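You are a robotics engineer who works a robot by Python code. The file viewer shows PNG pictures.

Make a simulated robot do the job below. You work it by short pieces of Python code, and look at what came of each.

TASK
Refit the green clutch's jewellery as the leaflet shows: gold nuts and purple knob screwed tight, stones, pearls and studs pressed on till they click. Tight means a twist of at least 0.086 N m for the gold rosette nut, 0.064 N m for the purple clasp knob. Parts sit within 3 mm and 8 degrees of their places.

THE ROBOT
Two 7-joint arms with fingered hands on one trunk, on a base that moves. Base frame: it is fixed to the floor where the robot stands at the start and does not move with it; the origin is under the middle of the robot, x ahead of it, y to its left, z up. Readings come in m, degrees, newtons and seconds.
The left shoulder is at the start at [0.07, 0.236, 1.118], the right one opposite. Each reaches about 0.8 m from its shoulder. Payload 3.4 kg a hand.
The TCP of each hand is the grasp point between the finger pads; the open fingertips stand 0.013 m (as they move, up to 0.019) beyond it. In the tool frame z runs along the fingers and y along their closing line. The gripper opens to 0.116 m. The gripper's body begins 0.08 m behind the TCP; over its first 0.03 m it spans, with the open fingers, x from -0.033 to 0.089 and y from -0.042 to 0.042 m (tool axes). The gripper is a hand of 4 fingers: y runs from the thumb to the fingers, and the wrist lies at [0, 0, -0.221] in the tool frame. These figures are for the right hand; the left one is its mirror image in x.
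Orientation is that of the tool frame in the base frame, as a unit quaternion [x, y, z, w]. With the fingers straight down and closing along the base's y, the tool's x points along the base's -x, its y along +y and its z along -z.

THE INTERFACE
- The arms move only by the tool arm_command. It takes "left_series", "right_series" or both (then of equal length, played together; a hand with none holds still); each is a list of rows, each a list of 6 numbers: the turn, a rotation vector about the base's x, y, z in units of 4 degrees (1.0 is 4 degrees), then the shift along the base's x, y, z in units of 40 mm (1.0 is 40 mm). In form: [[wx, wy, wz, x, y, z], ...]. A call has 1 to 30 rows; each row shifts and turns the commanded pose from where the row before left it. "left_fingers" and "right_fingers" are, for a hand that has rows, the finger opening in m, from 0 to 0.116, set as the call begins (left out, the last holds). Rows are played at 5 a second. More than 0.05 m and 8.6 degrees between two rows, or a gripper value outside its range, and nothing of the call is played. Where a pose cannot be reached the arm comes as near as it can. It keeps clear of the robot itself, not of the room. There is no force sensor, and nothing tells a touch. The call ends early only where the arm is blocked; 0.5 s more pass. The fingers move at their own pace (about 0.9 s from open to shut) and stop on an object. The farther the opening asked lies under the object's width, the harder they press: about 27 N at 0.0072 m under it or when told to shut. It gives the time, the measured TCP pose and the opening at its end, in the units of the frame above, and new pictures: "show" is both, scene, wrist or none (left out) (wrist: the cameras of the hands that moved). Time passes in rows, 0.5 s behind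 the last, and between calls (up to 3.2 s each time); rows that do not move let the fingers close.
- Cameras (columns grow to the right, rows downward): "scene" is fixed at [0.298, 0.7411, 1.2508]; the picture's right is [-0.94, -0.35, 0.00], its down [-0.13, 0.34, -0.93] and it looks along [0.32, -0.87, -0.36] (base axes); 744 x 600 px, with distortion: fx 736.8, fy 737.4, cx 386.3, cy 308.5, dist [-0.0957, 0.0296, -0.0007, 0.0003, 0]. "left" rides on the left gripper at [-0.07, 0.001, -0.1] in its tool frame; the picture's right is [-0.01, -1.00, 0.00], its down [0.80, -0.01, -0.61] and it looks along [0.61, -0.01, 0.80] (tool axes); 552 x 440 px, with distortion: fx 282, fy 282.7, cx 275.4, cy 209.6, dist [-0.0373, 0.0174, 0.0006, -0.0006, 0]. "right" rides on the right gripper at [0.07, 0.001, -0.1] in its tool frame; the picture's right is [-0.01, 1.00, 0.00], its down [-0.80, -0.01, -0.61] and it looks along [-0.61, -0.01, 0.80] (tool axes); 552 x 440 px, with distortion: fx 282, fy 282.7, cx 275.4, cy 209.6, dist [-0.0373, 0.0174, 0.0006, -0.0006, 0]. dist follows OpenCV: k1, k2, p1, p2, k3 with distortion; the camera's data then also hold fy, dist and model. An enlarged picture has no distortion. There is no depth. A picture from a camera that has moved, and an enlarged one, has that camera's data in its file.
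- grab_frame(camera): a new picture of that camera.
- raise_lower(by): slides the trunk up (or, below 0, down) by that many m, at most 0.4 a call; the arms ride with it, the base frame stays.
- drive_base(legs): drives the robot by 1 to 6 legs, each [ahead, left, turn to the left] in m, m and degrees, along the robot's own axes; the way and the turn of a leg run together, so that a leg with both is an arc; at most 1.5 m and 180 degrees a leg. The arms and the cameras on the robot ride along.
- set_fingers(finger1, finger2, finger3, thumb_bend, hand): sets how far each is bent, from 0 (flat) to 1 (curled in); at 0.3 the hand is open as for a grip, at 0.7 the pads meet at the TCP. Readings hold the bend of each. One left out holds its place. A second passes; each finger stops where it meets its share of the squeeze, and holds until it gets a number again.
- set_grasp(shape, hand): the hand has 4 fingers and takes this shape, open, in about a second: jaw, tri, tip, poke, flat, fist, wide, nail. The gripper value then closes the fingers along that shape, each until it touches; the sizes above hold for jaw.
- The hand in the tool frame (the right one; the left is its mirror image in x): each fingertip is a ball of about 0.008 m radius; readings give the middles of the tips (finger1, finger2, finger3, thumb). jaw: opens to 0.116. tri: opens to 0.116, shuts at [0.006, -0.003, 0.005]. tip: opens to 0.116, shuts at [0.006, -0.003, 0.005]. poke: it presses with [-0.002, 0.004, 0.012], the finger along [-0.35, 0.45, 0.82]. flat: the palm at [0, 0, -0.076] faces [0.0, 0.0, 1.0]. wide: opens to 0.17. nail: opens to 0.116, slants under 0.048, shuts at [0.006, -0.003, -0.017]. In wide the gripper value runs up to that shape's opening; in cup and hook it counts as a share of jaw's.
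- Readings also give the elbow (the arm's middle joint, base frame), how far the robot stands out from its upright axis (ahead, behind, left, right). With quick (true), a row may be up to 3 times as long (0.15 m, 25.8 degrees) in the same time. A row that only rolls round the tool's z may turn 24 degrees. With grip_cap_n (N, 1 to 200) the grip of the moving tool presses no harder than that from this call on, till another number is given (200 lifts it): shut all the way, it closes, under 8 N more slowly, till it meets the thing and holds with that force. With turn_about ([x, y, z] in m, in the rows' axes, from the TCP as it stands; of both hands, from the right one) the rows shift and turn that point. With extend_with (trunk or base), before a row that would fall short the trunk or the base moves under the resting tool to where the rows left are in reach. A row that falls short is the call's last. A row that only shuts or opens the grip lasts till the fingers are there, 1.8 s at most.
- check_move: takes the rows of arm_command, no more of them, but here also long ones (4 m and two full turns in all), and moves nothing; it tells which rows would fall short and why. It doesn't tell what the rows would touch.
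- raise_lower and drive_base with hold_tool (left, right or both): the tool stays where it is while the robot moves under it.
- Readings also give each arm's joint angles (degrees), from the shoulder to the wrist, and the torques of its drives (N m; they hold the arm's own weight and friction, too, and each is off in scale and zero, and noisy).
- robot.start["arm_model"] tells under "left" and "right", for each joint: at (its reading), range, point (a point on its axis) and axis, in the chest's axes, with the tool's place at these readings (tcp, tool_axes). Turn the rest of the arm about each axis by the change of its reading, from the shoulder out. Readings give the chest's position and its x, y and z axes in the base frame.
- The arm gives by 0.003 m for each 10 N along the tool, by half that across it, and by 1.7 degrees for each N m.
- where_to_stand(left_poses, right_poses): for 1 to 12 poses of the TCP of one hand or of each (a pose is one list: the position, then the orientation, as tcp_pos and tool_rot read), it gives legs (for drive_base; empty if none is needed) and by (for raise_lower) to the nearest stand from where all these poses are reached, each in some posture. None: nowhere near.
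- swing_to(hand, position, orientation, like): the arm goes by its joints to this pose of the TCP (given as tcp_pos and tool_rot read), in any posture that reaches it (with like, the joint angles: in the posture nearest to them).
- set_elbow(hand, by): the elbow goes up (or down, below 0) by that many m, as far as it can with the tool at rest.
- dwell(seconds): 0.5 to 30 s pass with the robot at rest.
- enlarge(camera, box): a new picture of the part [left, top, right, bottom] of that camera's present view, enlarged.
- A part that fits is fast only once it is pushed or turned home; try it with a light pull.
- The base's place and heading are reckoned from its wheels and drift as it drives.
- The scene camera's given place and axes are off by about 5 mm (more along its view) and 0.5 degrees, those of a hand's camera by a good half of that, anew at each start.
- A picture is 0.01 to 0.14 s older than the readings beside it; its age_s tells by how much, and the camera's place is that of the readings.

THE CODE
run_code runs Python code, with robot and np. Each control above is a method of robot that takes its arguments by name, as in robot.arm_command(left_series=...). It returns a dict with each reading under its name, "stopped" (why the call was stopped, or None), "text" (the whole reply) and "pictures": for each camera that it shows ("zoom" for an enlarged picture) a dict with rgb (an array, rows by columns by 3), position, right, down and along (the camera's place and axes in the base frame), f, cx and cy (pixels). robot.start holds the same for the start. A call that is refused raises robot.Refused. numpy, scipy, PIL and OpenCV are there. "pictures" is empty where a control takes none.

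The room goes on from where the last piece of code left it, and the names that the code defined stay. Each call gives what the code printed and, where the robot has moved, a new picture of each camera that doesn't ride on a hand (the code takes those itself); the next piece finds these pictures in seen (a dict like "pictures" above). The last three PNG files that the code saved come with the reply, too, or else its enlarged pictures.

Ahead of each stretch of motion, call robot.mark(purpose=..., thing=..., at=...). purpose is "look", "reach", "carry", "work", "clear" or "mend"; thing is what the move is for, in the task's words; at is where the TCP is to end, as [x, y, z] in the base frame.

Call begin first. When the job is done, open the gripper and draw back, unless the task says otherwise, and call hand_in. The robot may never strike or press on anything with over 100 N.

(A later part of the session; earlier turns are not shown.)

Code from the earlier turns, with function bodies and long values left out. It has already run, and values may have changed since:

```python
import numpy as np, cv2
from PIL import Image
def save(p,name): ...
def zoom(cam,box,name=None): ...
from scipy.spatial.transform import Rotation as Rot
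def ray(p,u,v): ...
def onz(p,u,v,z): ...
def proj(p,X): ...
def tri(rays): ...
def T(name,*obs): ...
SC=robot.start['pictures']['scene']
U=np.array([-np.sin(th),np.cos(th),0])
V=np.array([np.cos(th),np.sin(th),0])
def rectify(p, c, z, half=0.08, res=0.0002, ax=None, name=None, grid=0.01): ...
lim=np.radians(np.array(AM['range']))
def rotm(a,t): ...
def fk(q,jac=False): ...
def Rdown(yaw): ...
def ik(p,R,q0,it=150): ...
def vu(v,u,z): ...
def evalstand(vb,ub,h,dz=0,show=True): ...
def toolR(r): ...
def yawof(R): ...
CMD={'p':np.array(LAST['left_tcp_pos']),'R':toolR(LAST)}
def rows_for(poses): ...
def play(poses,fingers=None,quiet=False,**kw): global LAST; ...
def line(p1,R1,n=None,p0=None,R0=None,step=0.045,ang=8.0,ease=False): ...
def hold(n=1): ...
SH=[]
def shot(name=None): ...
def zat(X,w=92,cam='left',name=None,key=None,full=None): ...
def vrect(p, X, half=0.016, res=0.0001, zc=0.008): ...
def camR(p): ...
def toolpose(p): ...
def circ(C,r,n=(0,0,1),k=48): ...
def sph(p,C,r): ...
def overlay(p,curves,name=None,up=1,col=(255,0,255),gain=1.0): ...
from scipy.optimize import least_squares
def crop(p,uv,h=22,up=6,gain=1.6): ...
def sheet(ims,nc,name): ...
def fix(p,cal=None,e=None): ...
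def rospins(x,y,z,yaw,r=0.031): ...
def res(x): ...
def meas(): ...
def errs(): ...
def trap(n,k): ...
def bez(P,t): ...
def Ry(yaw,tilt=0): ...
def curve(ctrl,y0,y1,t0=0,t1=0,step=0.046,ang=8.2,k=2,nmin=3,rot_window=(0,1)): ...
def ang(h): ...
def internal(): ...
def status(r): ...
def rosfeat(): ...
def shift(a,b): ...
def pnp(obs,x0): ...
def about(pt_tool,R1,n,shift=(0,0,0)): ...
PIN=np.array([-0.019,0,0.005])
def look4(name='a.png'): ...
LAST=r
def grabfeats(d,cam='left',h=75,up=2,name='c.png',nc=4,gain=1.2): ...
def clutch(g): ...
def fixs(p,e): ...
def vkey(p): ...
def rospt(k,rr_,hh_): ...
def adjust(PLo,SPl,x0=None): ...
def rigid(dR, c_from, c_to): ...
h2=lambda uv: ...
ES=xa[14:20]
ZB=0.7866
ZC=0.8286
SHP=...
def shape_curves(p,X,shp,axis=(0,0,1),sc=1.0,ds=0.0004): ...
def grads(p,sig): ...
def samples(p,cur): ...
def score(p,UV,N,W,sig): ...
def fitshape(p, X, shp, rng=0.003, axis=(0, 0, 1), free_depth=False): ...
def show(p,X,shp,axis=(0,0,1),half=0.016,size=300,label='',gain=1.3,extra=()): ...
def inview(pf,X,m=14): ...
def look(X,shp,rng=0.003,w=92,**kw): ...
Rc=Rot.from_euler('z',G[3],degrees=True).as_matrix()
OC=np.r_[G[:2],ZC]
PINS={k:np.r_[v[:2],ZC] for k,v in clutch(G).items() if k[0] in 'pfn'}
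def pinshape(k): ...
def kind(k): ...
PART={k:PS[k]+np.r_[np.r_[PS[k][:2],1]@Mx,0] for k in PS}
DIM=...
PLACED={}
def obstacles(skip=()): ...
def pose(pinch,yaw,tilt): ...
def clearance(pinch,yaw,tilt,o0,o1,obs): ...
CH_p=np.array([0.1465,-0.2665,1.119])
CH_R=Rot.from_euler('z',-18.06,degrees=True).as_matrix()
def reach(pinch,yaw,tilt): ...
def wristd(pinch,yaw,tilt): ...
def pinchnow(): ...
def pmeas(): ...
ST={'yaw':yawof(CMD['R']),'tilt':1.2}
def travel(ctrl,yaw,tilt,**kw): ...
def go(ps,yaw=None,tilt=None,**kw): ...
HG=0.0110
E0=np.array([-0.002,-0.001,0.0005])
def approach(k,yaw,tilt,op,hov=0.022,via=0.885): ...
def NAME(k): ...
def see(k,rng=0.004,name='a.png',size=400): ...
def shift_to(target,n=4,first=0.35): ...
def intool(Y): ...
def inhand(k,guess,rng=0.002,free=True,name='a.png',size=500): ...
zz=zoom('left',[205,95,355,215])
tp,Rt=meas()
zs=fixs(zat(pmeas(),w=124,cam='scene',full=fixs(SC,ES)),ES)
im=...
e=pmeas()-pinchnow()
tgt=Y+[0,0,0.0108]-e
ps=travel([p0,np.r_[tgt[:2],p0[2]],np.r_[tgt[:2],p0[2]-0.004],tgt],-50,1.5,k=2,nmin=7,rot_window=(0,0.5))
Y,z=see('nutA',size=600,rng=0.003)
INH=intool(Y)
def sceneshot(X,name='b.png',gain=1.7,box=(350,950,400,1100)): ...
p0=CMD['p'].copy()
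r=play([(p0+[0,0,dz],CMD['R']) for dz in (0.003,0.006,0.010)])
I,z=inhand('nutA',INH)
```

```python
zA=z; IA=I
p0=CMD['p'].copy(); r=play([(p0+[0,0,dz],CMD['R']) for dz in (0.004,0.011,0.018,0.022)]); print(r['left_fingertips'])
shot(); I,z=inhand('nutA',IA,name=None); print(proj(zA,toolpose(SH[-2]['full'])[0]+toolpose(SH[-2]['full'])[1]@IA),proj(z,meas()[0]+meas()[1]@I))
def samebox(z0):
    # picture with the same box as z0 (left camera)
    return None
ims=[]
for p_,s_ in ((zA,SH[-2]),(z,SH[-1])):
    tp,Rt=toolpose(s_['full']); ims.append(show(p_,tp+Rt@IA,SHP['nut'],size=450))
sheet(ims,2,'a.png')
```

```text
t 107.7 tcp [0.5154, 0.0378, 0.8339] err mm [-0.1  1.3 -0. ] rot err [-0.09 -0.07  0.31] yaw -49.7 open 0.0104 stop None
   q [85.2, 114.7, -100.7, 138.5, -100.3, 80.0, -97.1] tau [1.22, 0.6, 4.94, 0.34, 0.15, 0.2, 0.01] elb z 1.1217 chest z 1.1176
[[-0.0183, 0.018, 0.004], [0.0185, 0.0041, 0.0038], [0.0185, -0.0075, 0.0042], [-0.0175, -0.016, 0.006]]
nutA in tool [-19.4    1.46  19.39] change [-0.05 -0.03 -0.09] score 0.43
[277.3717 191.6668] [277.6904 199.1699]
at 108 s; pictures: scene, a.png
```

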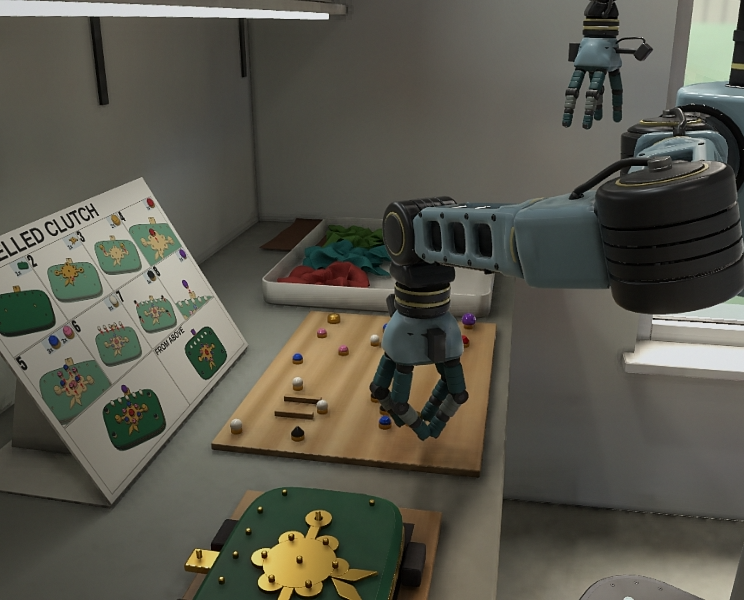

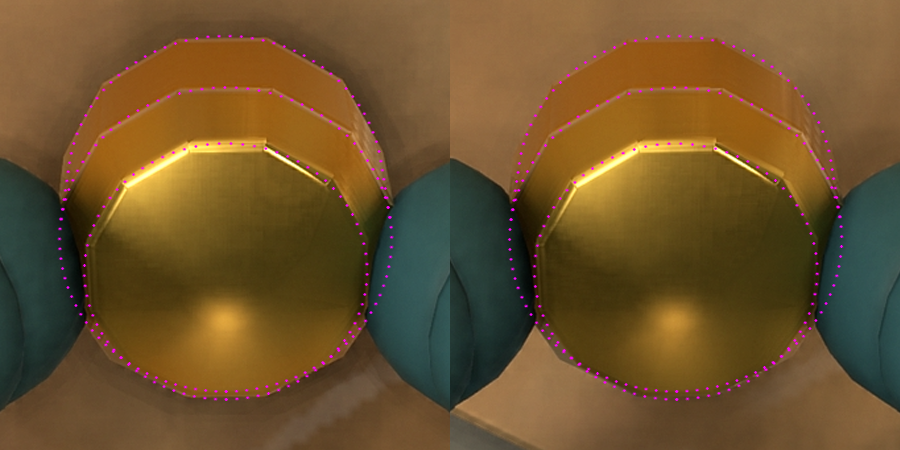

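```python
SHP['nut']=[('front',.01065,0,1),('side',.01065,0,.0086),('full',.01065,.0086,1),('full',.00885,.0127,1)]
INH=np.array([-0.02035,0.0014,0.0172])
PTOP={'sL':.0122,'sR':.0122,'clasp':.008}
def ptop(pin): return PINS[pin]+[0,0,PTOP.get(pin,.005)]
def carry(k,pin,yaw,tilt,gap=0.005,via=0.885,step=0.04,e=None):
    R=Ry(yaw,tilt); e=E0 if e is None else e
    end=ptop(pin)+[0,0,gap]-R@(INH-PIN)-e
    robot.mark(purpose='carry',thing=NAME(k),at=[float(x) for x in ptop(pin)-R@INH])
    p0=pinchnow(); mid=(p0+end)/2; mid[2]=via; mid+=V*max(0,0.57-mid@V)
    ctrl=[p0,np.r_[p0[:2],via],mid,np.r_[end[:2],via+0.025],end]
    ps=travel(ctrl,yaw,tilt,k=3,step=step,rot_window=(0.03,0.97)); return go(ps,yaw,tilt)
def hidden(pf,X):
    # is the line of sight blocked by a finger or by the held part?
    tp,Rt=meas(); o=np.array(pf['position']); d=X-o; L=np.linalg.norm(d); d/=L; B=[]
    for f in LAST['left_fingertips']:
        f=np.array(f); sg=np.sign(f[1]) if abs(f[1])>1e-3 else 1; kn=np.array([f[0],sg*(0.039+0.3*abs(f[1])),-0.038])
        B+=[(tp+Rt@(f+(kn-f)*t),0.0105+0.003*t) for t in np.linspace(0,1,7)]+[(tp+Rt@(kn+(np.array([f[0],sg*0.026,-0.08])-kn)*t),0.0135) for t in np.linspace(0,1,6)]
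    for k,X_,r_,h in obstacles(list(PINS)):
        if k!='rail': B+=[(X_+[0,0,h*0.35],r_+0.002),(X_+[0,0,h*0.6],r_+0.001)]
    if HOLD: B+=[(tp+Rt@INH+[0,0,0.006],DIM[kind(HOLD)][0]+0.004)]
    for c,r_ in B:
        t=(c-o)@d
        if 0<t<L and np.linalg.norm(c-o-t*d)<r_: return True
    return proj(pf,X)[1]>335
HOLD='nutA'
def campose(skip=(),rng=0.0022,name=None,use=None,verbose=True):
    pf=fix(SH[-1]['full']); used={pn for _,pn in PLACED.values()}; ob=[]; ims=[]
    cand=[(k,PINS[k],pinshape(k)) for k in PINS if k not in used and k not in skip]+[(k,X,SHP[kind(k)]) for k,(X,pn) in PLACED.items() if kind(k) in('stone','red','pearl','spike') and k not in skip and k in GOOD]
    for k,X,shp in cand:
        top=X+[0,0,max(it[2] for it in shp if it[0]!='side')]
        if not inview(pf,top,16) or not inview(pf,X,12): continue
        if k in PINS and (hidden(pf,top) or hidden(pf,(top+X)/2)): continue
        if k not in PINS and hidden(pf,top+[0,0,0.009]): continue
        Y,sc,z=look(X,shp,rng=rng)
        if name: ims.append(show(z,Y,shp,half=0.008 if k in PINS else 0.014,size=150,label=k))
        if sc>0.42: o,d=z['position'],Y+(top-X)/2-z['position']; ob.append((k,X+(top-X)/2,np.array(o),d/np.linalg.norm(d),sc))
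    if name and ims: sheet(ims,8,name)
    def f(x): return np.concatenate([np.cross(X-(o+x[:3]*1e-3),Rot.from_rotvec(x[3:]*1e-3).apply(d))*1e3/0.12 for k,X,o,d,sc in ob]+[x[:3]/0.7,x[3:]/1.0])
    s=least_squares(f,np.zeros(6),loss='soft_l1',f_scale=1.5); rs=np.linalg.norm(s.fun[:3*len(ob)].reshape(-1,3),axis=1)*0.12
    if verbose: print('cam corr mm',np.round(s.x[:3],2),'mrad',np.round(s.x[3:],1),'pins',{o[0]:round(float(a),2) for o,a in zip(ob,rs)})
    o0=np.array(pf['position']); dR=Rot.from_rotvec(s.x[3:]*1e-3).as_matrix(); dt=s.x[:3]*1e-3
    return (lambda X: o0+dt+dR@(np.asarray(X)-o0)),len(ob)
GOOD=set()
def align(k,pin,name='a.png',pn='c.png'):
    shot(); T_,n=campose(skip=[pin],name=pn); tp,Rt=meas()
    Y,sc,z=look(tp+Rt@INH,SHP[kind(k)],rng=0.0025,w=110); Yf,scf=fitshape(z,Y,SHP[kind(k)],rng=0.0005,free_depth=True)
    if name: Image.fromarray(show(z,Y,SHP[kind(k)],size=350,label=k)).save(name)
    print('in hand change (same height)',np.round((intool(Y)-INH)*1e3,2),round(sc,2),'free',np.round((intool(Yf)-INH)*1e3,2),round(scf,2))
    d=T_(Y)-ptop(pin); df=T_(Yf)-ptop(pin); print('part bottom - pin top mm',np.round(d*1e3,2),'free',np.round(df*1e3,2)); return d,df
r=carry('nutA','sR',100,1.5,step=0.03); print(r['left_fingertips'])
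d,df=align('nutA','sR'); sceneshot(ptop('sR'));
```

```text
t 112.9 tcp [0.5513, 0.2235, 0.8654] err mm [-0.2 -0.2  2.4] rot err [0.18 0.15 0.06] yaw 100.1 open 0.0 stop None
   q [88.6, 121.8, -94.3, 105.8, -89.6, 84.3, 12.0] tau [-0.06, -0.26, 5.69, -0.2, 0.04, 0.05, -0.01] elb z 1.117 chest z 1.1165
[[-0.0191, 0.0063, 0.0035], [0.0188, 0.0052, 0.005], [0.0191, -0.0059, 0.0057], [-0.0183, -0.0056, 0.0041]]
cam corr mm [ 0.91 -1.43 -0.42] mrad [-0.2 -0.1  0.1] pins {'p4': 0.07, 'p5': 0.0, 'r240': 0.03, 'r300': 0.07}
in hand change (same height) [1.24 2.25 0.03] 0.17 free [0.86 2.99 0.28] 0.18
part bottom - pin top mm [-0.94 -1.95  5.26] free [-1.73 -1.71  5.  ]
at 113 s; pictures: scene, c.png, a.png, b.png
```

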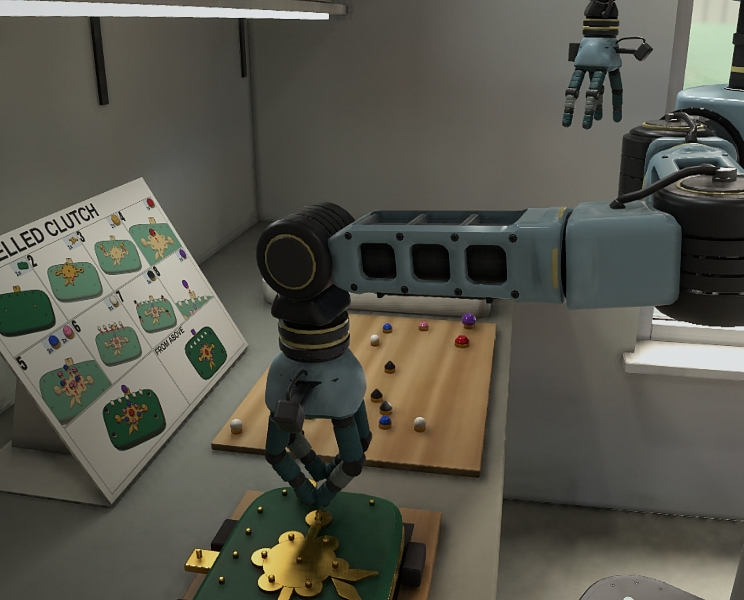

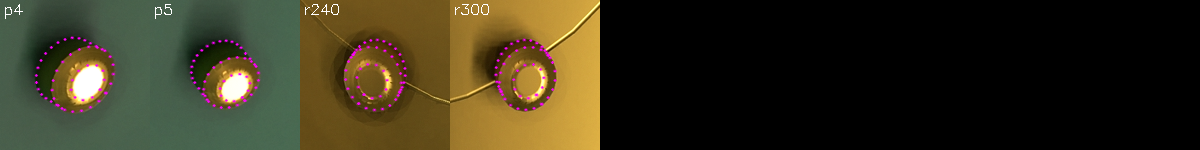

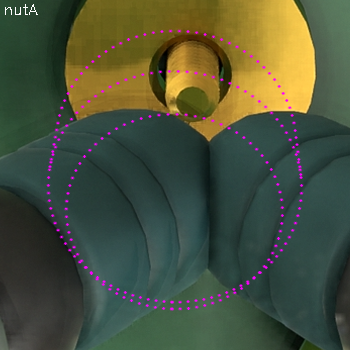

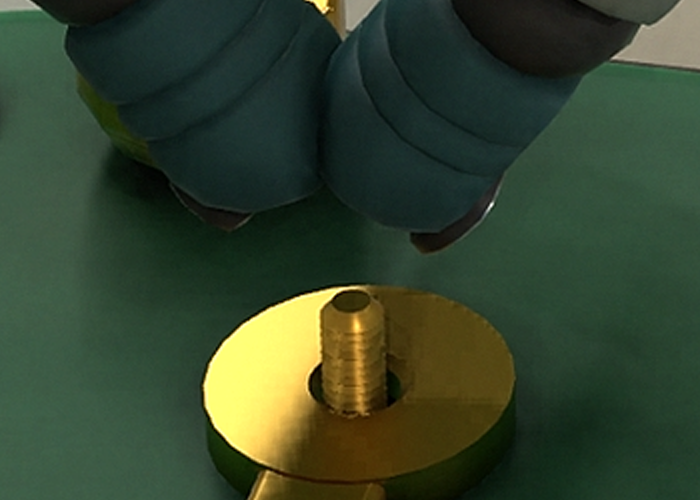

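```python
HOLD=None
save(SH[-1]['full'],'l.png'); z=zoom('scene',[240,440,400,570]); overlay(z,[],'b.png',gain=1.8); z=zoom('left',[190,130,390,290]); overlay(z,[],'a.png',gain=1.8);
```

```text
at 113 s; pictures: l.png, b.png, a.png
```

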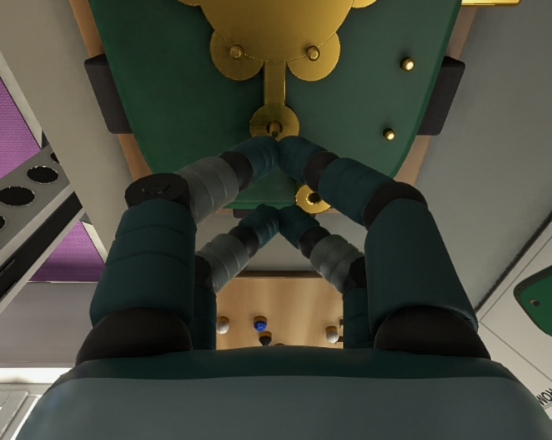

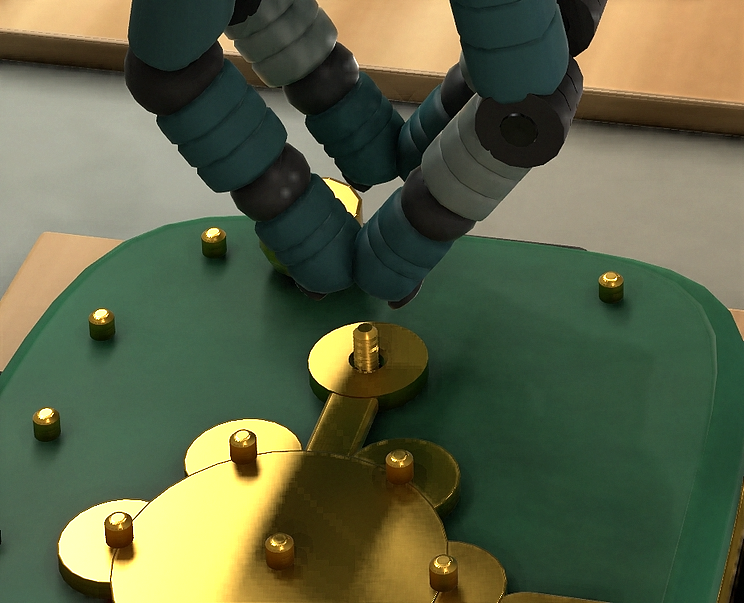

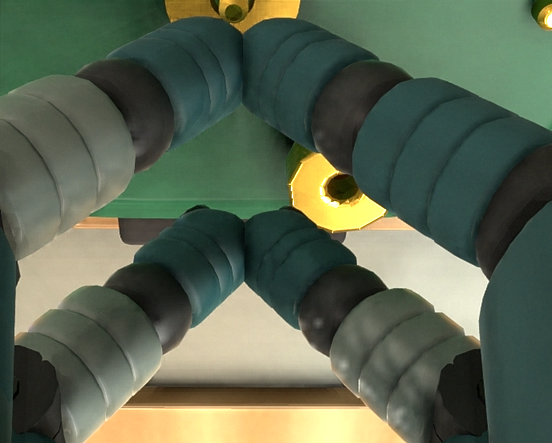

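```python
Nh=onz(fix(z),341,187,ZC+0.0135); print(Nh,Rc.T@(Nh-OC))
FAR=np.array([0.019,0,0.005])
def chk(poses,label=''):
    rows=rows_for(poses); t=robot.check_move(left_series=rows)['text']; print(label,t.split('\n')[0][:400]); return t
def poseP(pt,P,yaw,tilt):
    R=Ry(yaw,tilt); return np.asarray(P,float)-R@pt,R
for (v,u,yaw) in ((0.50,-0.19,-35),(0.52,-0.20,-35),(0.52,-0.20,-20),(0.53,-0.21,-50)):
    S=vu(v,u,ZB+0.0107)
    seq=[poseP(FAR,Nh+[0,0,0.03],20,10),poseP(FAR,Nh+[0,0,0.03],-60,15),poseP(FAR,S+[0,0.1,0.08],yaw,-30),poseP(FAR,S+[0,0,0.03],yaw,-75),poseP(FAR,S,yaw,-75),poseP(FAR,S+[0,0,0.03],yaw,-75),poseP(FAR,S+[0,0,0.03],yaw,0)]
    chk(seq,str((v,u,yaw)))
    p,R=poseP(FAR,S,yaw,-75); q,e=ik(CH_R.T@(p-CH_p),CH_R.T@R,np.radians([60,90,-95,130,-95,60,-60])); _,_,_,Pp=fk(q,True); print(np.round(np.degrees(q)),e,CH_p+CH_R@Pp[3],CH_p+CH_R@Pp[5])
```

```text
[0.571  0.2129 0.8421] [ 0.0206 -0.0937  0.0135]
(0.5, -0.19, -35) left hand would fall short: row 3, 4, 5, 6, 7 (row 3: joint 4 at its end (1 is at the shoulder); short by 0.033 m and 8.0 degrees; another posture of the arm reaches the last pose; with extend_with the robot looks for a place from which the rows are in reach)
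[  19.   97. -100.  137.  -88.  -60. -131.] 2.822768752422246e-16 [0.3626 0.2012 1.122 ] [0.3506 0.0242 0.8741]
(0.52, -0.2, -35) left hand would fall short: row 3, 4, 5, 6, 7 (row 3: joint 4 at its end (1 is at the shoulder); short by 0.02 m and 5.0 degrees; another posture of the arm reaches the last pose; with extend_with the robot looks for a place from which the rows are in reach)
[  26.   96. -102.  136.  -85.  -56. -132.] 2.420572786007216e-16 [0.3632 0.201  1.1176] [0.3721 0.0179 0.8741]
(0.52, -0.2, -20) left hand would fall short: row 3, 4, 5, 6, 7 (row 3: joint 4 at its end (1 is at the shoulder); short by 0.038 m and 11.0 degrees; another posture of the arm reaches the last pose; with extend_with the robot looks for a place from which the rows are in reach)
[ 120.  147. -147.  144. -164.    7.  -97.] 0.25718285504681465 [0.1638 0.1472 0.9874] [0.4412 0.0226 0.9674]
(0.53, -0.21, -50) left hand would fall short: row 4, 5, 6, 7 (row 4: joint 2, 3, 7 at its end (1 is at the shoulder); short by 0.01 m and 4.0 degrees; another posture of the arm reaches the last pose; with extend_with the robot looks for a place from which the rows are in reach)
[  28.   99.  -96.  129. -106.  -43. -111.] 1.638205190258345e-16 [0.359  0.202  1.1314] [0.4214 0.051  0.8742]
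at 113 s; pictures: scene
```

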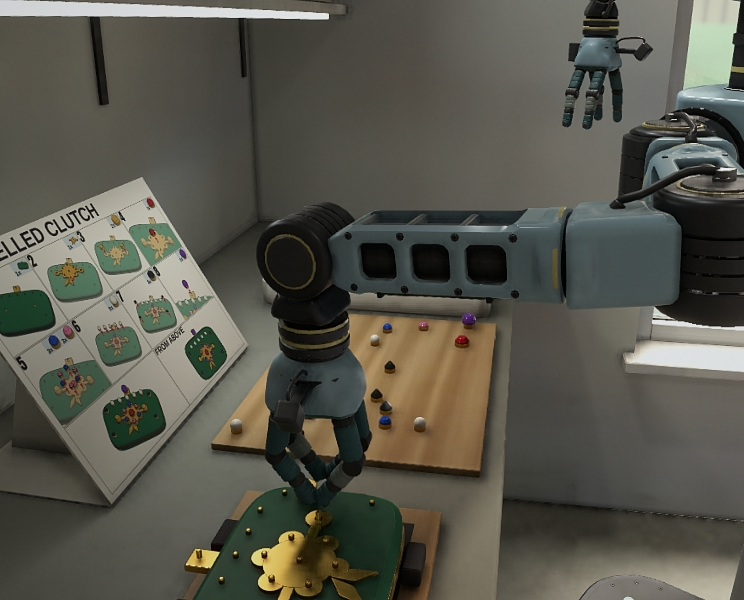

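```python
def track(poses,q0):
    q=q0.copy(); Q=[];E=[]
    for p,R in poses:
        q,e=ik(CH_R.T@(p-CH_p),CH_R.T@R,q,it=35); Q.append(np.degrees(q));E.append(e)
    return np.array(Q),max(E)
def q_for(P,yaw,pt=FAR):
    q=np.radians([85,100,-95,100,-92,82,0.]); p,R=poseP(pt,P,10,0); q,e=ik(CH_R.T@(p-CH_p),CH_R.T@R,q); q[6]+=np.radians(yaw-10); return q
def scan(P,yaws,t1=-90):
    for yaw in yaws:
        q=q_for(P,yaw)
        if abs(q[6])>np.radians(170): continue
        Q,e=track([poseP(FAR,P,yaw,t) for t in np.linspace(0,t1,10)],q)
        m=np.minimum(Q-np.degrees(lim[:,0]),np.degrees(lim[:,1])-Q).min(0)
        print(f'  yaw {yaw:4d} err {e:.3f} margin {m.min():.0f}(j{m.argmin()+1}) minq6 {Q[:,5].min():.0f} end',np.round(Q[-1]))
for nm,P in {'nut':np.r_[Nh[:2],ZC+0.01],'sR':ptop('sR')+[0,0,.005],'far table':vu(0.74,0.10,0.786),'strip':vu(0.70,0.014,0.786),'board':vu(0.52,-0.24,0.797)}.items():
    print(nm); scan(P,range(-140,230,30))
```

```text
nut
  yaw  -80 err 0.280 margin 0(j1) minq6 71 end [ 170.  118. -147.    9.  -50.  115. -172.]
  yaw  -50 err 0.064 margin 0(j1) minq6 62 end [ 170.  147.  -98.   55.  -79.  115. -172.]
  yaw  -20 err 0.169 margin 0(j2) minq6 37 end [ 134.  147. -118.  100.  -45.   59. -172.]
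  yaw   10 err 0.149 margin 0(j2) minq6 -55 end [  87.  136. -146.  115.  -95.  -55. -107.]
  yaw   40 err 0.249 margin 0(j1) minq6 48 end [ -66.  133.  -22.  127. -164.  115.  106.]
  yaw   70 err 0.134 margin 0(j5) minq6 65 end [  23.   85.  -78.  122. -164.  115.   55.]
  yaw  100 err 0.085 margin 0(j6) minq6 70 end [  93.   63. -146.   98. -127.  115.   73.]
  yaw  130 err 0.048 margin 0(j3) minq6 70 end [  89.   50. -147.   66.  -95.  115.   67.]
  yaw  160 err 0.100 margin 0(j3) minq6 69 end [  62.   36. -147.    6.  -74.  115.   41.]
  yaw  190 err 0.188 margin 0(j6) minq6 69 end [  63.   44. -146.    6.  -48.  115.   56.]
  yaw  220 err 0.227 margin 0(j6) minq6 69 end [  57.   56. -140.    7.  -13.  115.   82.]
sR
  yaw  -50 err 0.087 margin 0(j6) minq6 67 end [ 166.  142.  -96.   46.  -75.  115. -172.]
  yaw  -20 err 0.182 margin 0(j2) minq6 44 end [ 135.  147. -112.   96.  -46.   67. -172.]
  yaw   10 err 0.076 margin 0(j2) minq6 -69 end [  70.  127. -143.  112.  -89.  -69.  -99.]
  yaw   40 err 0.368 margin 0(j2) minq6 43 end [  35.  109. -114.  144. -164.  114.   56.]
  yaw   70 err 0.017 margin 0(j5) minq6 61 end [ -57.  108.  -11.  123. -162.  115.   78.]
  yaw  100 err 0.122 margin 0(j6) minq6 70 end [  40.   79.  -83.  105. -155.  115.   58.]
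  yaw  130 err 0.079 margin 0(j3) minq6 69 end [  92.   59. -147.   73. -101.  115.   69.]
  yaw  160 err 0.083 margin 0(j3) minq6 69 end [  60.   40. -147.    6.  -76.  115.   39.]
  yaw  190 err 0.167 margin 0(j6) minq6 69 end [  63.   48. -146.    9.  -52.  115.   52.]
  yaw  220 err 0.230 margin 0(j6) minq6 69 end [  55.   57. -144.    6.  -14.  115.   73.]
far table
  yaw  -50 err 0.205 margin 0(j7) minq6 58 end [   6.   58.    5.   15.  -24.   98. -172.]
  yaw  -20 err 0.078 margin 0(j1) minq6 27 end [ 170.  147. -118.   62.  -68.   68. -172.]
  yaw   10 err 0.035 margin 0(j2) minq6 -20 end [ 141.  147. -147.   89. -133.  -20.  -92.]
  yaw   40 err 0.268 margin 0(j5) minq6 47 end [  49.   83. -108.  109. -164.   97.   52.]
  yaw   70 err 0.001 margin 0(j5) minq6 68 end [  74.   60. -132.   81. -162.  102.   58.]
  yaw  100 err 0.000 margin 11(j6) minq6 73 end [  64.   38. -123.   36. -134.  104.   46.]
  yaw  130 err 0.070 margin 0(j4) minq6 72 end [  59.   26. -118.    2. -122.  110.   32.]
  yaw  160 err 0.163 margin 0(j6) minq6 72 end [  64.   32. -112.    3. -110.  114.   41.]
  yaw  190 err 0.259 margin 0(j4) minq6 72 end [  70.   41.  -93.    2. -102.  115.   63.]
  yaw  220 err 0.332 margin 0(j6) minq6 72 end [  75.   54.  -43.    4. -128.  113.   89.]
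strip
  yaw  -80 err 0.214 margin 0(j6) minq6 66 end [  15.   54.   11.   20.  -50.  112. -172.]
  yaw  -50 err 0.139 margin 0(j1) minq6 43 end [ 170.  147. -126.   50.  -69.   94. -172.]
  yaw  -20 err 0.117 margin 0(j2) minq6 11 end [ 152.  147. -134.   92.  -54.   46. -172.]
  yaw   10 err 0.205 margin 0(j2) minq6 -17 end [ 139.  147. -147.  110. -113.  -17. -127.]
  yaw   40 err 0.202 margin 0(j3) minq6 60 end [  88.   59. -147.  108. -164.  107.   70.]
  yaw   70 err 0.000 margin 0(j6) minq6 72 end [  77.   50. -136.   89. -151.  115.   65.]
  yaw  100 err 0.001 margin 0(j6) minq6 71 end [  72.   34. -132.   53. -122.  115.   57.]
  yaw  130 err 0.061 margin 0(j6) minq6 71 end [  61.   19. -124.    4. -113.  114.   38.]
  yaw  160 err 0.169 margin 0(j6) minq6 70 end [  66.   27. -117.    7.  -94.  115.   52.]
  yaw  190 err 0.242 margin 0(j6) minq6 71 end [  70.   45. -100.   20.  -77.  115.   85.]
  yaw  220 err 0.252 margin 0(j6) minq6 71 end [ 59.  56. -58.  19. -73. 115. 121.]
board
  yaw -140 err 0.187 margin 0(j6) minq6 73 end [  26.   32.  -17.   46.  -64.  115. -172.]
  yaw -110 err 0.134 margin 0(j6) minq6 53 end [  -1.   17.   25.   79.  -76.  115. -172.]
  yaw  -80 err 0.107 margin 0(j2) minq6 24 end [ 148.  147. -147.  107.  -59.   76. -172.]
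  yaw  -50 err 0.073 margin 0(j3) minq6 -62 end [  44.   85. -118.  120. -109.  -62. -114.]
  yaw  -20 err 0.648 margin 0(j3) minq6 63 end [  87.   -5. -147.  141. -164.  115.   93.]
  yaw   10 err 0.170 margin 0(j2) minq6 80 end [  90.  -23. -147.  126. -117.  115.  114.]
  yaw   40 err 0.079 margin 0(j3) minq6 79 end [  88.  -15. -147.  107. -101.  115.  102.]
  yaw   70 err 0.055 margin 0(j3) minq6 79 end [  87.  -12. -147.   85.  -81.  115.   93.]
  yaw  100 err 0.096 margin 0(j3) minq6 79 end [  81.  -10. -147.   58.  -64.  115.   85.]
  yaw  130 err 0.174 margin 0(j3) minq6 79 end [  64.  -10. -147.   11.  -60.  115.   72.]
  yaw  160 err 0.210 margin 0(j3) minq6 80 end [  70.    5. -146.   18.  -31.  115.   95.]
at 113 s; pictures: none, as the robot has not moved
```

```python
def scan2(P,yaws,t1=-70):
    for yaw in yaws:
        q=q_for(P,yaw)
        if abs(q[6])>np.radians(170): continue
        Q,e=track([poseP(FAR,P,yaw,t) for t in np.linspace(0,t1,8)],q)
        m=np.minimum(Q-np.degrees(lim[:,0]),np.degrees(lim[:,1])-Q).min(0)
        if e<0.002: print(f'  yaw {yaw:4d} margin {m.min():.0f}(j{m.argmin()+1}) minq6 {Q[:,5].min():.0f} end',np.round(Q[-1]))
for nm,P in {'b1 .52,-.22':vu(0.52,-0.22,0.799),'b2 .60,-.07':vu(0.605,-0.075,0.799),'b3 .48,-.07':vu(0.49,-0.07,0.799),'b4 .65,-.23':vu(0.65,-0.235,0.799),'strip .70':vu(0.70,0.014,0.788),'strip .60':vu(0.60,0.014,0.788),'far table':vu(0.74,0.10,0.788),'clutch':np.r_[Nh[:2],ZC+0.013]}.items():
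    print(nm); scan2(P,range(-110,200,20))
```

```text
b1 .52,-.22
  yaw   50 margin 2(j3) minq6 79 end [  98.    4. -145.  119. -104.  109.   97.]
  yaw   70 margin 6(j6) minq6 78 end [  97.    6. -141.  106.  -90.  109.   96.]
  yaw   90 margin 4(j6) minq6 78 end [  94.    9. -139.   93.  -78.  111.   96.]
  yaw  110 margin 1(j6) minq6 78 end [  91.   13. -137.   80.  -68.  114.   97.]
  yaw  130 margin 0(j6) minq6 79 end [  90.   16. -138.   69.  -55.  115.  100.]
b2 .60,-.07
  yaw  -30 margin 14(j4) minq6 -34 end [  63.  115. -123.  121. -109.  -34.  -95.]
  yaw   90 margin 0(j6) minq6 71 end [  93.   42. -137.  101. -109.  115.   82.]
  yaw  110 margin 0(j6) minq6 71 end [  91.   39. -136.   85.  -93.  115.   83.]
  yaw  130 margin 0(j6) minq6 71 end [  90.   35. -139.   67.  -76.  115.   82.]
b3 .48,-.07
b4 .65,-.23
  yaw  -50 margin 25(j4) minq6 -21 end [  46.   91.  -92.  114. -113.  -21.  -89.]
  yaw   30 margin 7(j6) minq6 79 end [  92.   34. -138.  117. -154.  108.   60.]
  yaw   50 margin 5(j6) minq6 79 end [  92.   23. -136.  102. -129.  110.   68.]
  yaw   70 margin 4(j6) minq6 78 end [  91.   15. -135.   84. -110.  111.   70.]
  yaw   90 margin 0(j6) minq6 78 end [  86.   10. -134.   61.  -96.  115.   68.]
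strip .70
  yaw  -30 margin 1(j7) minq6 24 end [ 141.  145. -136.   91.  -61.   46. -171.]
  yaw  -10 margin 3(j3) minq6 -6 end [ 114.  131. -144.  107. -129.   -6.  -79.]
  yaw   70 margin 7(j5) minq6 72 end [  71.   69. -112.  102. -157.  106.   49.]
  yaw   90 margin 5(j6) minq6 72 end [  78.   57. -118.   84. -135.  110.   56.]
  yaw  110 margin 4(j6) minq6 71 end [  78.   45. -121.   60. -116.  111.   57.]
strip .60
  yaw  -10 margin 4(j2) minq6 -18 end [  94.  140. -141.  121. -119.  -18.  -93.]
far table
  yaw  -10 margin 5(j2) minq6 14 end [ 141.  142. -135.   86.  -62.   30. -163.]
  yaw   10 margin 2(j2) minq6 12 end [ 137.  145. -141.  100. -149.   12.  -71.]
  yaw   70 margin 1(j5) minq6 68 end [  63.   77. -102.   93. -163.   92.   41.]
  yaw   90 margin 16(j6) minq6 73 end [  73.   64. -112.   74. -143.   99.   45.]
  yaw  110 margin 14(j6) minq6 73 end [  72.   47. -114.   42. -126.  101.   42.]
clutch
  yaw   70 margin 1(j5) minq6 66 end [  17.  101.  -65.  131. -163.  103.   55.]
at 113 s; pictures: none, as the robot has not moved
```

```python
def travelP(pt,ctrl,yaw,tilt,**kw):
    ps=curve(ctrl,ST['yaw'],yaw,ST['tilt'],tilt,**kw); return [(p-R@pt,R) for p,R in ps]
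def ptnow(pt): return CMD['p']+CMD['R']@pt
def ptmeas(pt):
    tp,Rt=meas(); return tp+Rt@pt
robot.mark(purpose='mend',thing='gold rosette nut',at=[float(x) for x in poseP(FAR,np.r_[Nh[:2],ZC+0.0125],55,-2)[0]])
p0=ptnow(FAR); end=np.r_[Nh[:2],ZC+0.034]-E0
r=go(travelP(FAR,[p0,p0+[0,0,0.008],end+[0,0,0.005],end],55,-2,k=1),55,-2,fingers=0.030)
s=shot('l.png'); z=fix(zat(Nh,w=92,full=fix(s['full']))); overlay(z,[],'a.png',gain=1.2); sceneshot(Nh);
```

```text
t 114.8 tcp [0.5838, 0.2301, 0.868] err mm [0.  0.8 0.2] rot err [0.17 0.15 0.18] yaw 55.2 open 0.0299 stop None
   q [87.2, 115.9, -92.8, 101.5, -91.9, 83.6, -31.1] tau [0.48, 0.57, 6.01, -0.13, -0.1, -0.04, -0.05] elb z 1.1177 chest z 1.1161
at 115 s; pictures: scene, l.png, a.png, b.png
```

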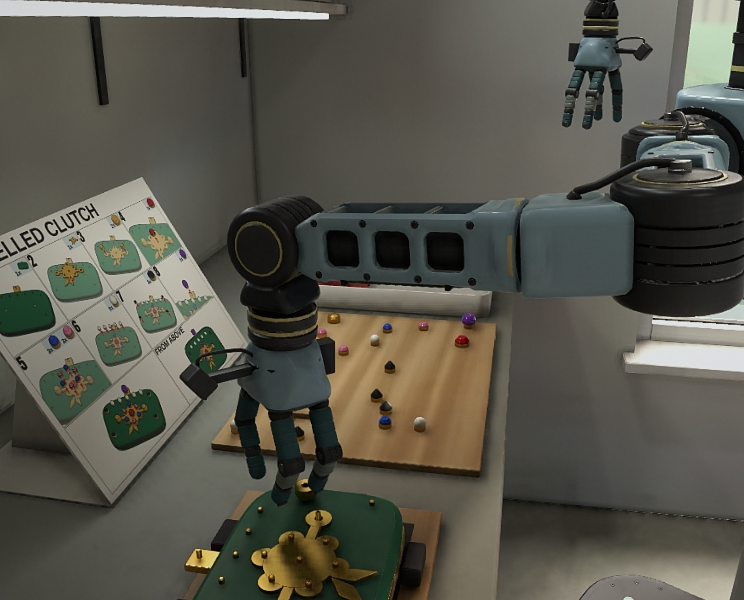

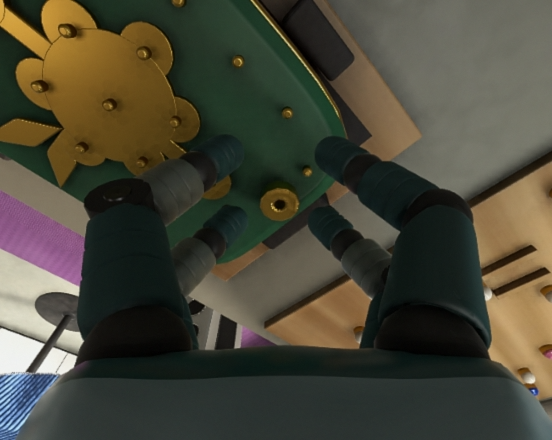

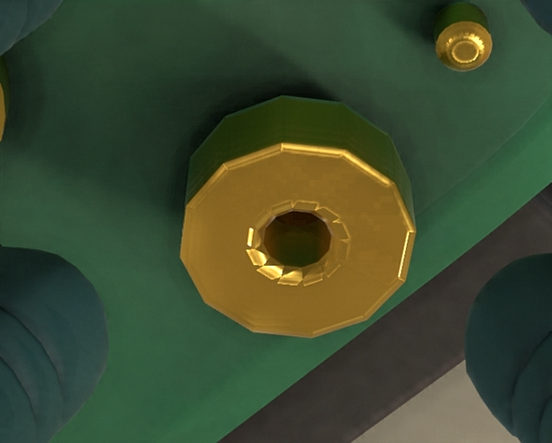

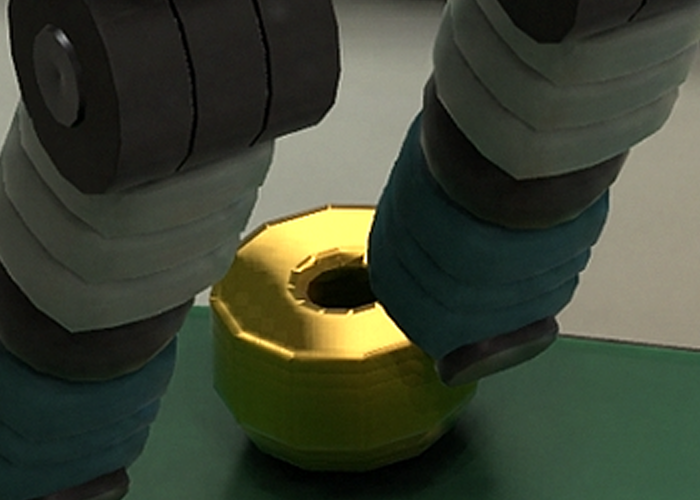

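```python
SHP['inv']=[('full',.0106,.0135,1),('full',.003,.0122,.6),('side',.0106,.005,.0135),('front',.0106,.005,.6)]
z['_c']={}; Y,sc=fitshape(z,np.r_[Nh[:2],ZC],SHP['inv'],rng=0.004); print(Y,sc,Rc.T@(Y-OC)); Image.fromarray(show(z,Y,SHP['inv'],size=300)).save('c.png')
T_,n=campose(); 
tgt=Y+[0,0,0.0118]; d=tgt-ptmeas(FAR); print(d)
p0=CMD['p'].copy(); ps=[(p0+np.r_[d[:2]*min(1,a/0.35),d[2]*a],CMD['R']) for a in trap(4,1)]
r=go(ps,fingers=0.027); shot(); print(np.round((ptmeas(FAR)-Y)*1e3,1),r['left_fingertips'])
r=play(hold(6),fingers=0.0,grip_cap_n=5); print(r['left_fingertips'])
s=shot('l.png'); z=fix(zoom('left',[225,185,335,273],'a.png'))
```

```text
[0.5709 0.2102 0.8286] 0.5560341858486271 [ 0.02   -0.0963  0.    ]
cam corr mm [ 0.6   0.88 -0.35] mrad [ 0.5 -0.3 -0.4] pins {'p4': 0.12, 'p5': 0.01, 'fR': 0.01, 'r0': 0.04, 'r60': 0.04, 'r120': 0.14, 'r180': 0.15, 'r240': 0.12, 'r300': 0.12, 'rc': 0.11}
[-0.0006 -0.0018 -0.0221]
t 116.0 tcp [0.5833, 0.2272, 0.8465] err mm [ 0.1 -0.2  0.9] rot err [0.22 0.3  0.29] yaw 55.3 open 0.0272 stop None
   q [88.7, 115.6, -97.5, 101.6, -93.2, 80.4, -30.4] tau [0.72, 0.03, 5.63, -0.8, 0.06, -0.03, -0.01] elb z 1.1175 chest z 1.1176
[-0.2  2.3 12.4] [[-0.0191, 0.0209, 0.0054], [0.0188, 0.0212, 0.0054], [0.0194, -0.0208, 0.0052], [-0.0177, -0.0206, 0.0039]]
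t 122.2 tcp [0.5833, 0.2271, 0.8464] err mm [ 0.1 -0.3  0.8] rot err [0.17 0.15 0.03] yaw 55.0 open 0.0053 stop None
   q [88.6, 115.6, -97.5, 101.6, -93.2, 80.3, -30.4] tau [0.55, -0.08, 5.6, -0.87, -0.01, -0.02, 0.12] elb z 1.1175 chest z 1.1176
[[-0.0188, 0.0046, 0.0043], [0.0192, 0.0155, 0.0053], [0.0197, -0.0182, 0.0032], [-0.0181, -0.0069, 0.004]]
at 122 s; pictures: scene, c.png, l.png, a.png
```

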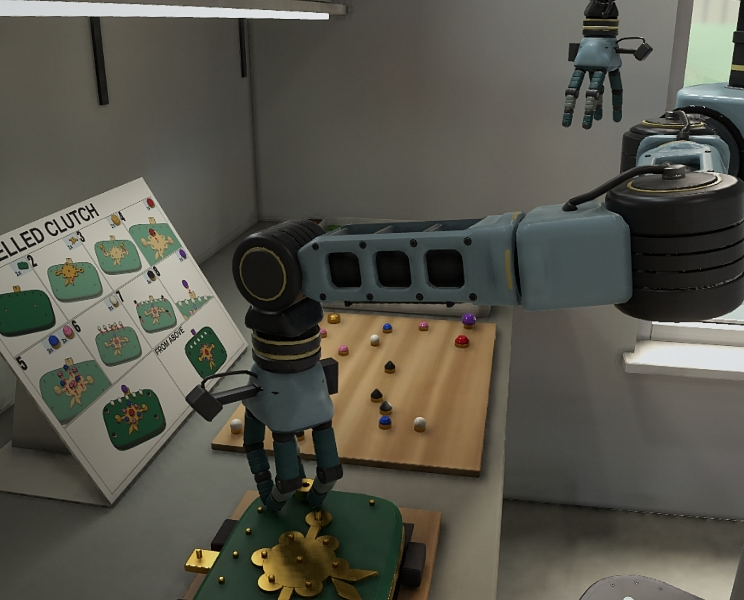

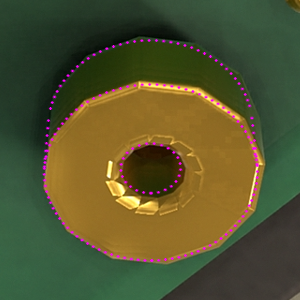

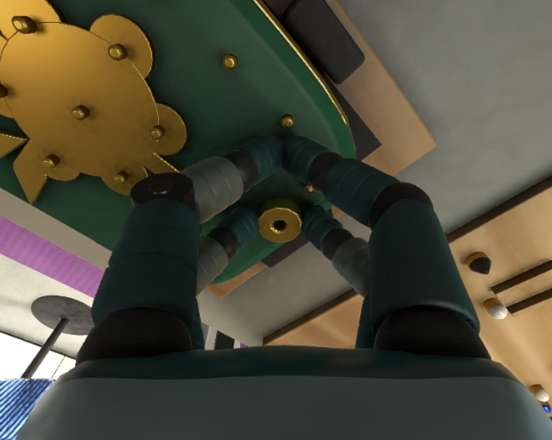

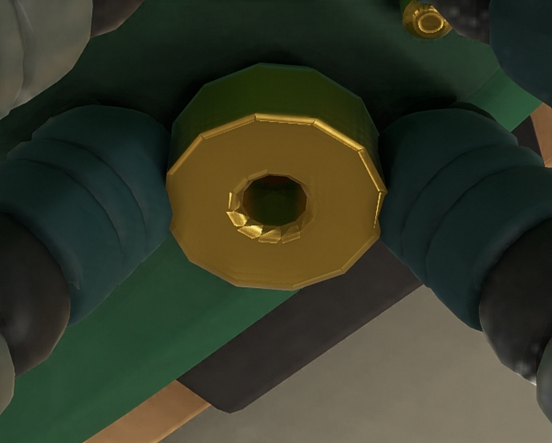

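```python
ZT=ZB-0.010; S=vu(0.742,0.115,ZT)
robot.mark(purpose='mend',thing='gold rosette nut',at=[float(x) for x in poseP(FAR,S+[0,0,0.013],88,-72)[0]])
p0=ptnow(FAR); end=S+[0,0,0.024]
ps=travelP(FAR,[p0,p0+[0,0,0.07],np.r_[end[:2],0.90],end],88,-72,k=3,step=0.025,ang=6,rot_window=(0.12,0.85)); print(len(ps))
r=go(ps,88,-72)
if r: 
    print(r['left_fingertips'],r['left_elbow']); s=shot('l.png'); print(ptmeas(FAR)-S); z=fix(zoom('left',[225,185,335,273],'a.png')); sceneshot(S+[0,0,0.015])
```

```text
21
t 126.8 tcp [0.7101, 0.2443, 0.8203] err mm [ 0.2 -1.4  0.1] rot err [-0.19 -0.04  0.27] yaw 88.4 open 0.0053 stop None
   q [66.9, 68.0, -102.1, 78.0, -150.9, 100.8, 42.2] tau [6.81, 2.79, 4.64, -0.58, -0.39, 0.71, 0.12] elb z 1.0657 chest z 1.1191
[[-0.0188, 0.0046, 0.0043], [0.0192, 0.0155, 0.0053], [0.0191, -0.0179, 0.005], [-0.0181, -0.0069, 0.004]] [0.469, 0.1299, 1.0657]
[-0.0006 -0.0031  0.0242]
at 127 s; pictures: scene, l.png, a.png, b.png
```

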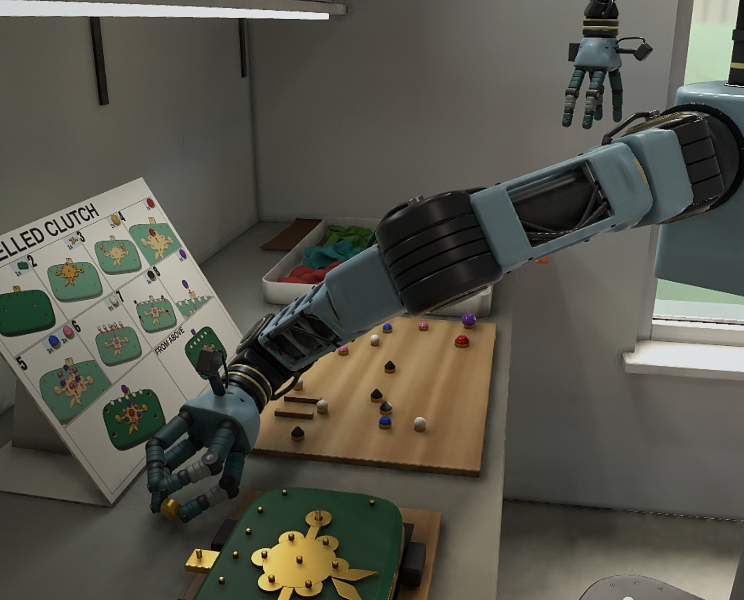

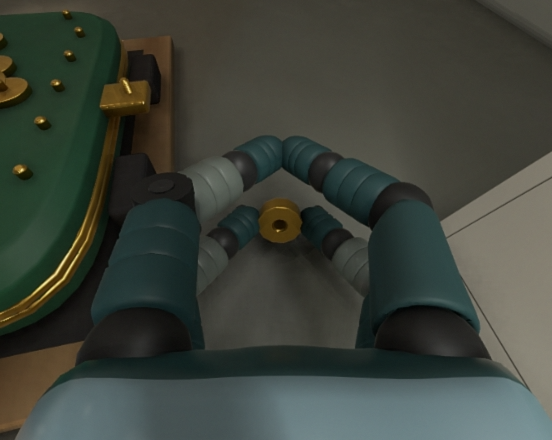

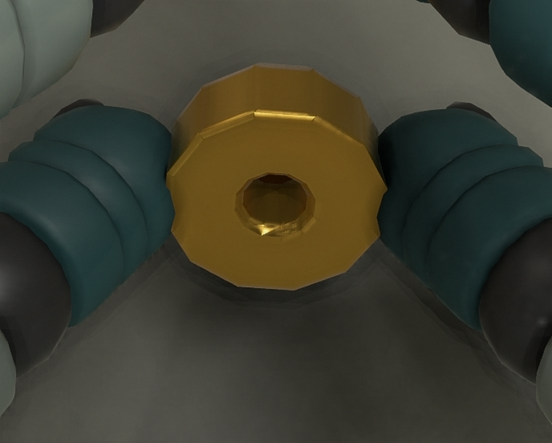

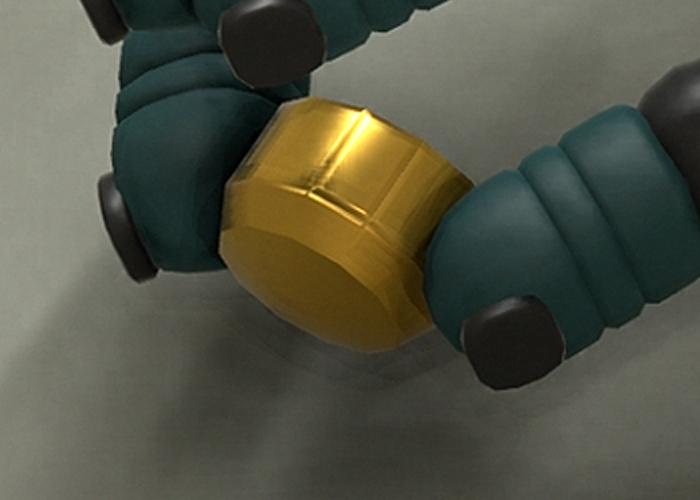

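```python
r=go(line(CMD['p']+[0,0,-0.012],CMD['R'],n=4,ease=True)); print(r['left_fingertips']); s=shot(); print(ptmeas(FAR)-S); z=fix(zoom('left',[225,185,335,273],'a.png')); sceneshot(S+[0,0,0.015]);
```

```text
t 128.0 tcp [0.7099, 0.2441, 0.8094] err mm [-0.  -1.6  1.2] rot err [-0.19 -0.04  0.27] yaw 88.4 open 0.0053 stop None
   q [65.6, 66.6, -102.2, 75.9, -150.6, 99.6, 43.2] tau [6.54, 2.54, 4.41, -1.24, -0.3, 0.6, 0.08] elb z 1.058 chest z 1.1191
[[-0.0188, 0.0046, 0.0043], [0.0192, 0.0155, 0.0053], [0.0191, -0.0179, 0.005], [-0.0181, -0.0069, 0.004]]
[-0.0004 -0.001   0.0121]
at 128 s; pictures: scene, a.png, b.png
```

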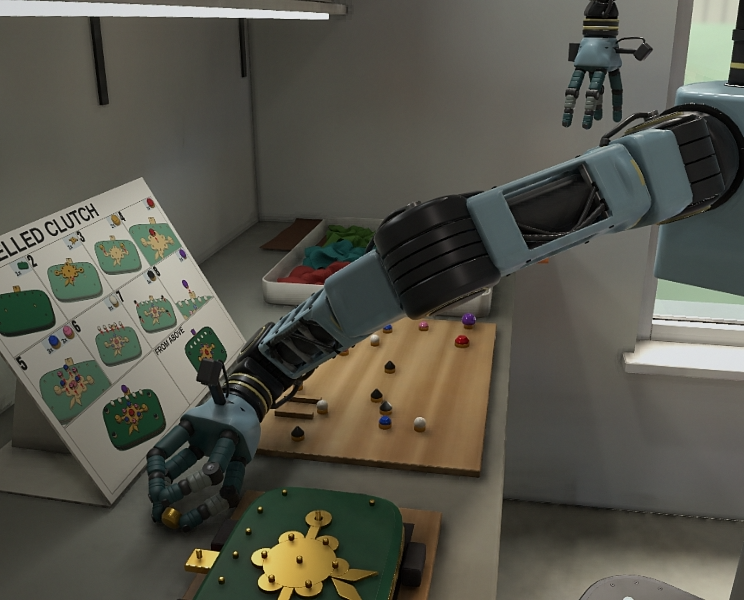

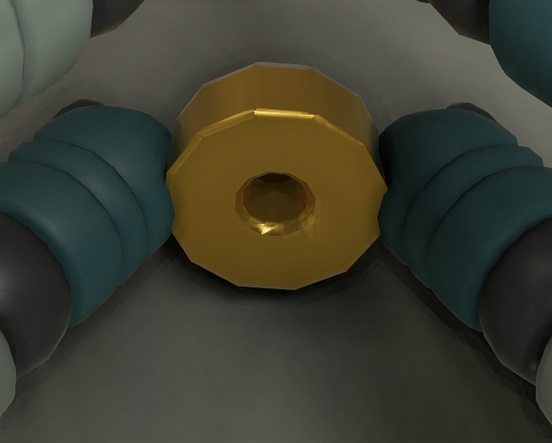

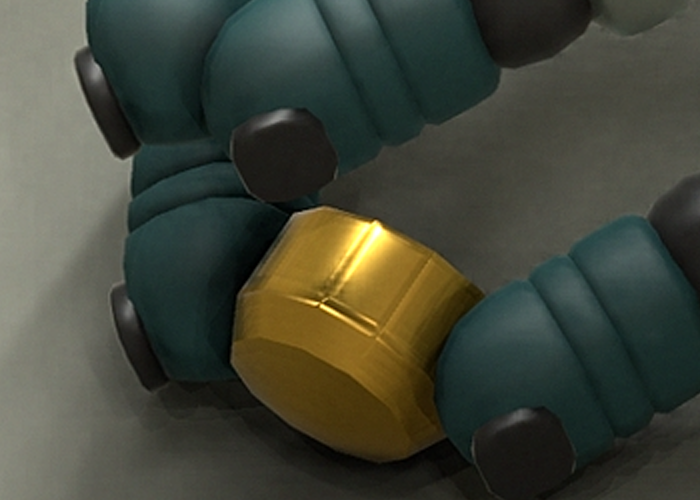

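```python
import inspect
print(PIN,FAR,ST,CMD['p'])
shot('a.png')
print(LAST['left_fingertips'] if 'left_fingertips' in LAST else LAST.keys())
```

```text
[-0.019  0.     0.005] [0.019 0.    0.005] {'yaw': 88, 'tilt': -72} [0.7099 0.2457 0.8082]
[[-0.0188, 0.0046, 0.0043], [0.0192, 0.0155, 0.0053], [0.0191, -0.0179, 0.005], [-0.0181, -0.0069, 0.004]]
at 128 s; pictures: a.png
```

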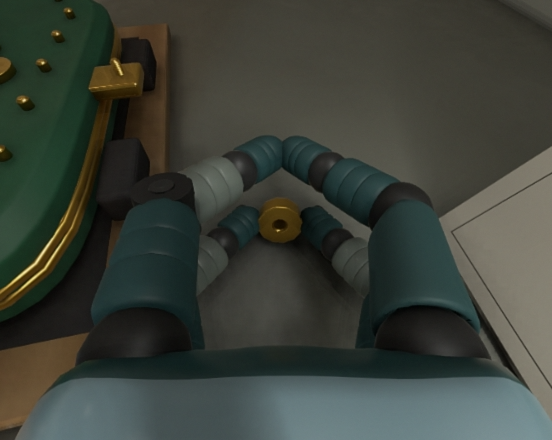

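```python
print('clasp v,u',PINS['clasp'][:2]@V[:2],PINS['clasp'][:2]@U[:2])
print('pinch',ptmeas(FAR), ptmeas(FAR)[2]-ZT)
robot.mark(purpose='mend',thing='gold rosette nut',at=[float(x) for x in CMD['p']])
r=play(hold(3),fingers=0.034)
print(r['left_fingertips'])
shot('a.png')
zoom('left',[220,160,340,280],'b.png')
```

```text
clasp v,u 0.6699710865735564 0.2024388603748433
pinch [0.7095 0.2436 0.7887] 0.01212776473735011
t 129.3 tcp [0.7099, 0.2442, 0.8089] err mm [-0.  -1.5  0.7] rot err [-0.37  0.01  0.2 ] yaw 88.2 open 0.0342 stop None
   q [65.5, 66.6, -102.2, 75.9, -150.6, 99.5, 43.2] tau [7.57, 3.54, 4.56, -1.36, -0.4, 0.8, 0.02] elb z 1.058 chest z 1.1191
[[-0.0191, 0.0248, 0.0047], [0.0187, 0.025, 0.0043], [0.0192, -0.0246, 0.0045], [-0.019, -0.0251, 0.0053]]
at 129 s; pictures: scene, a.png, b.png
```

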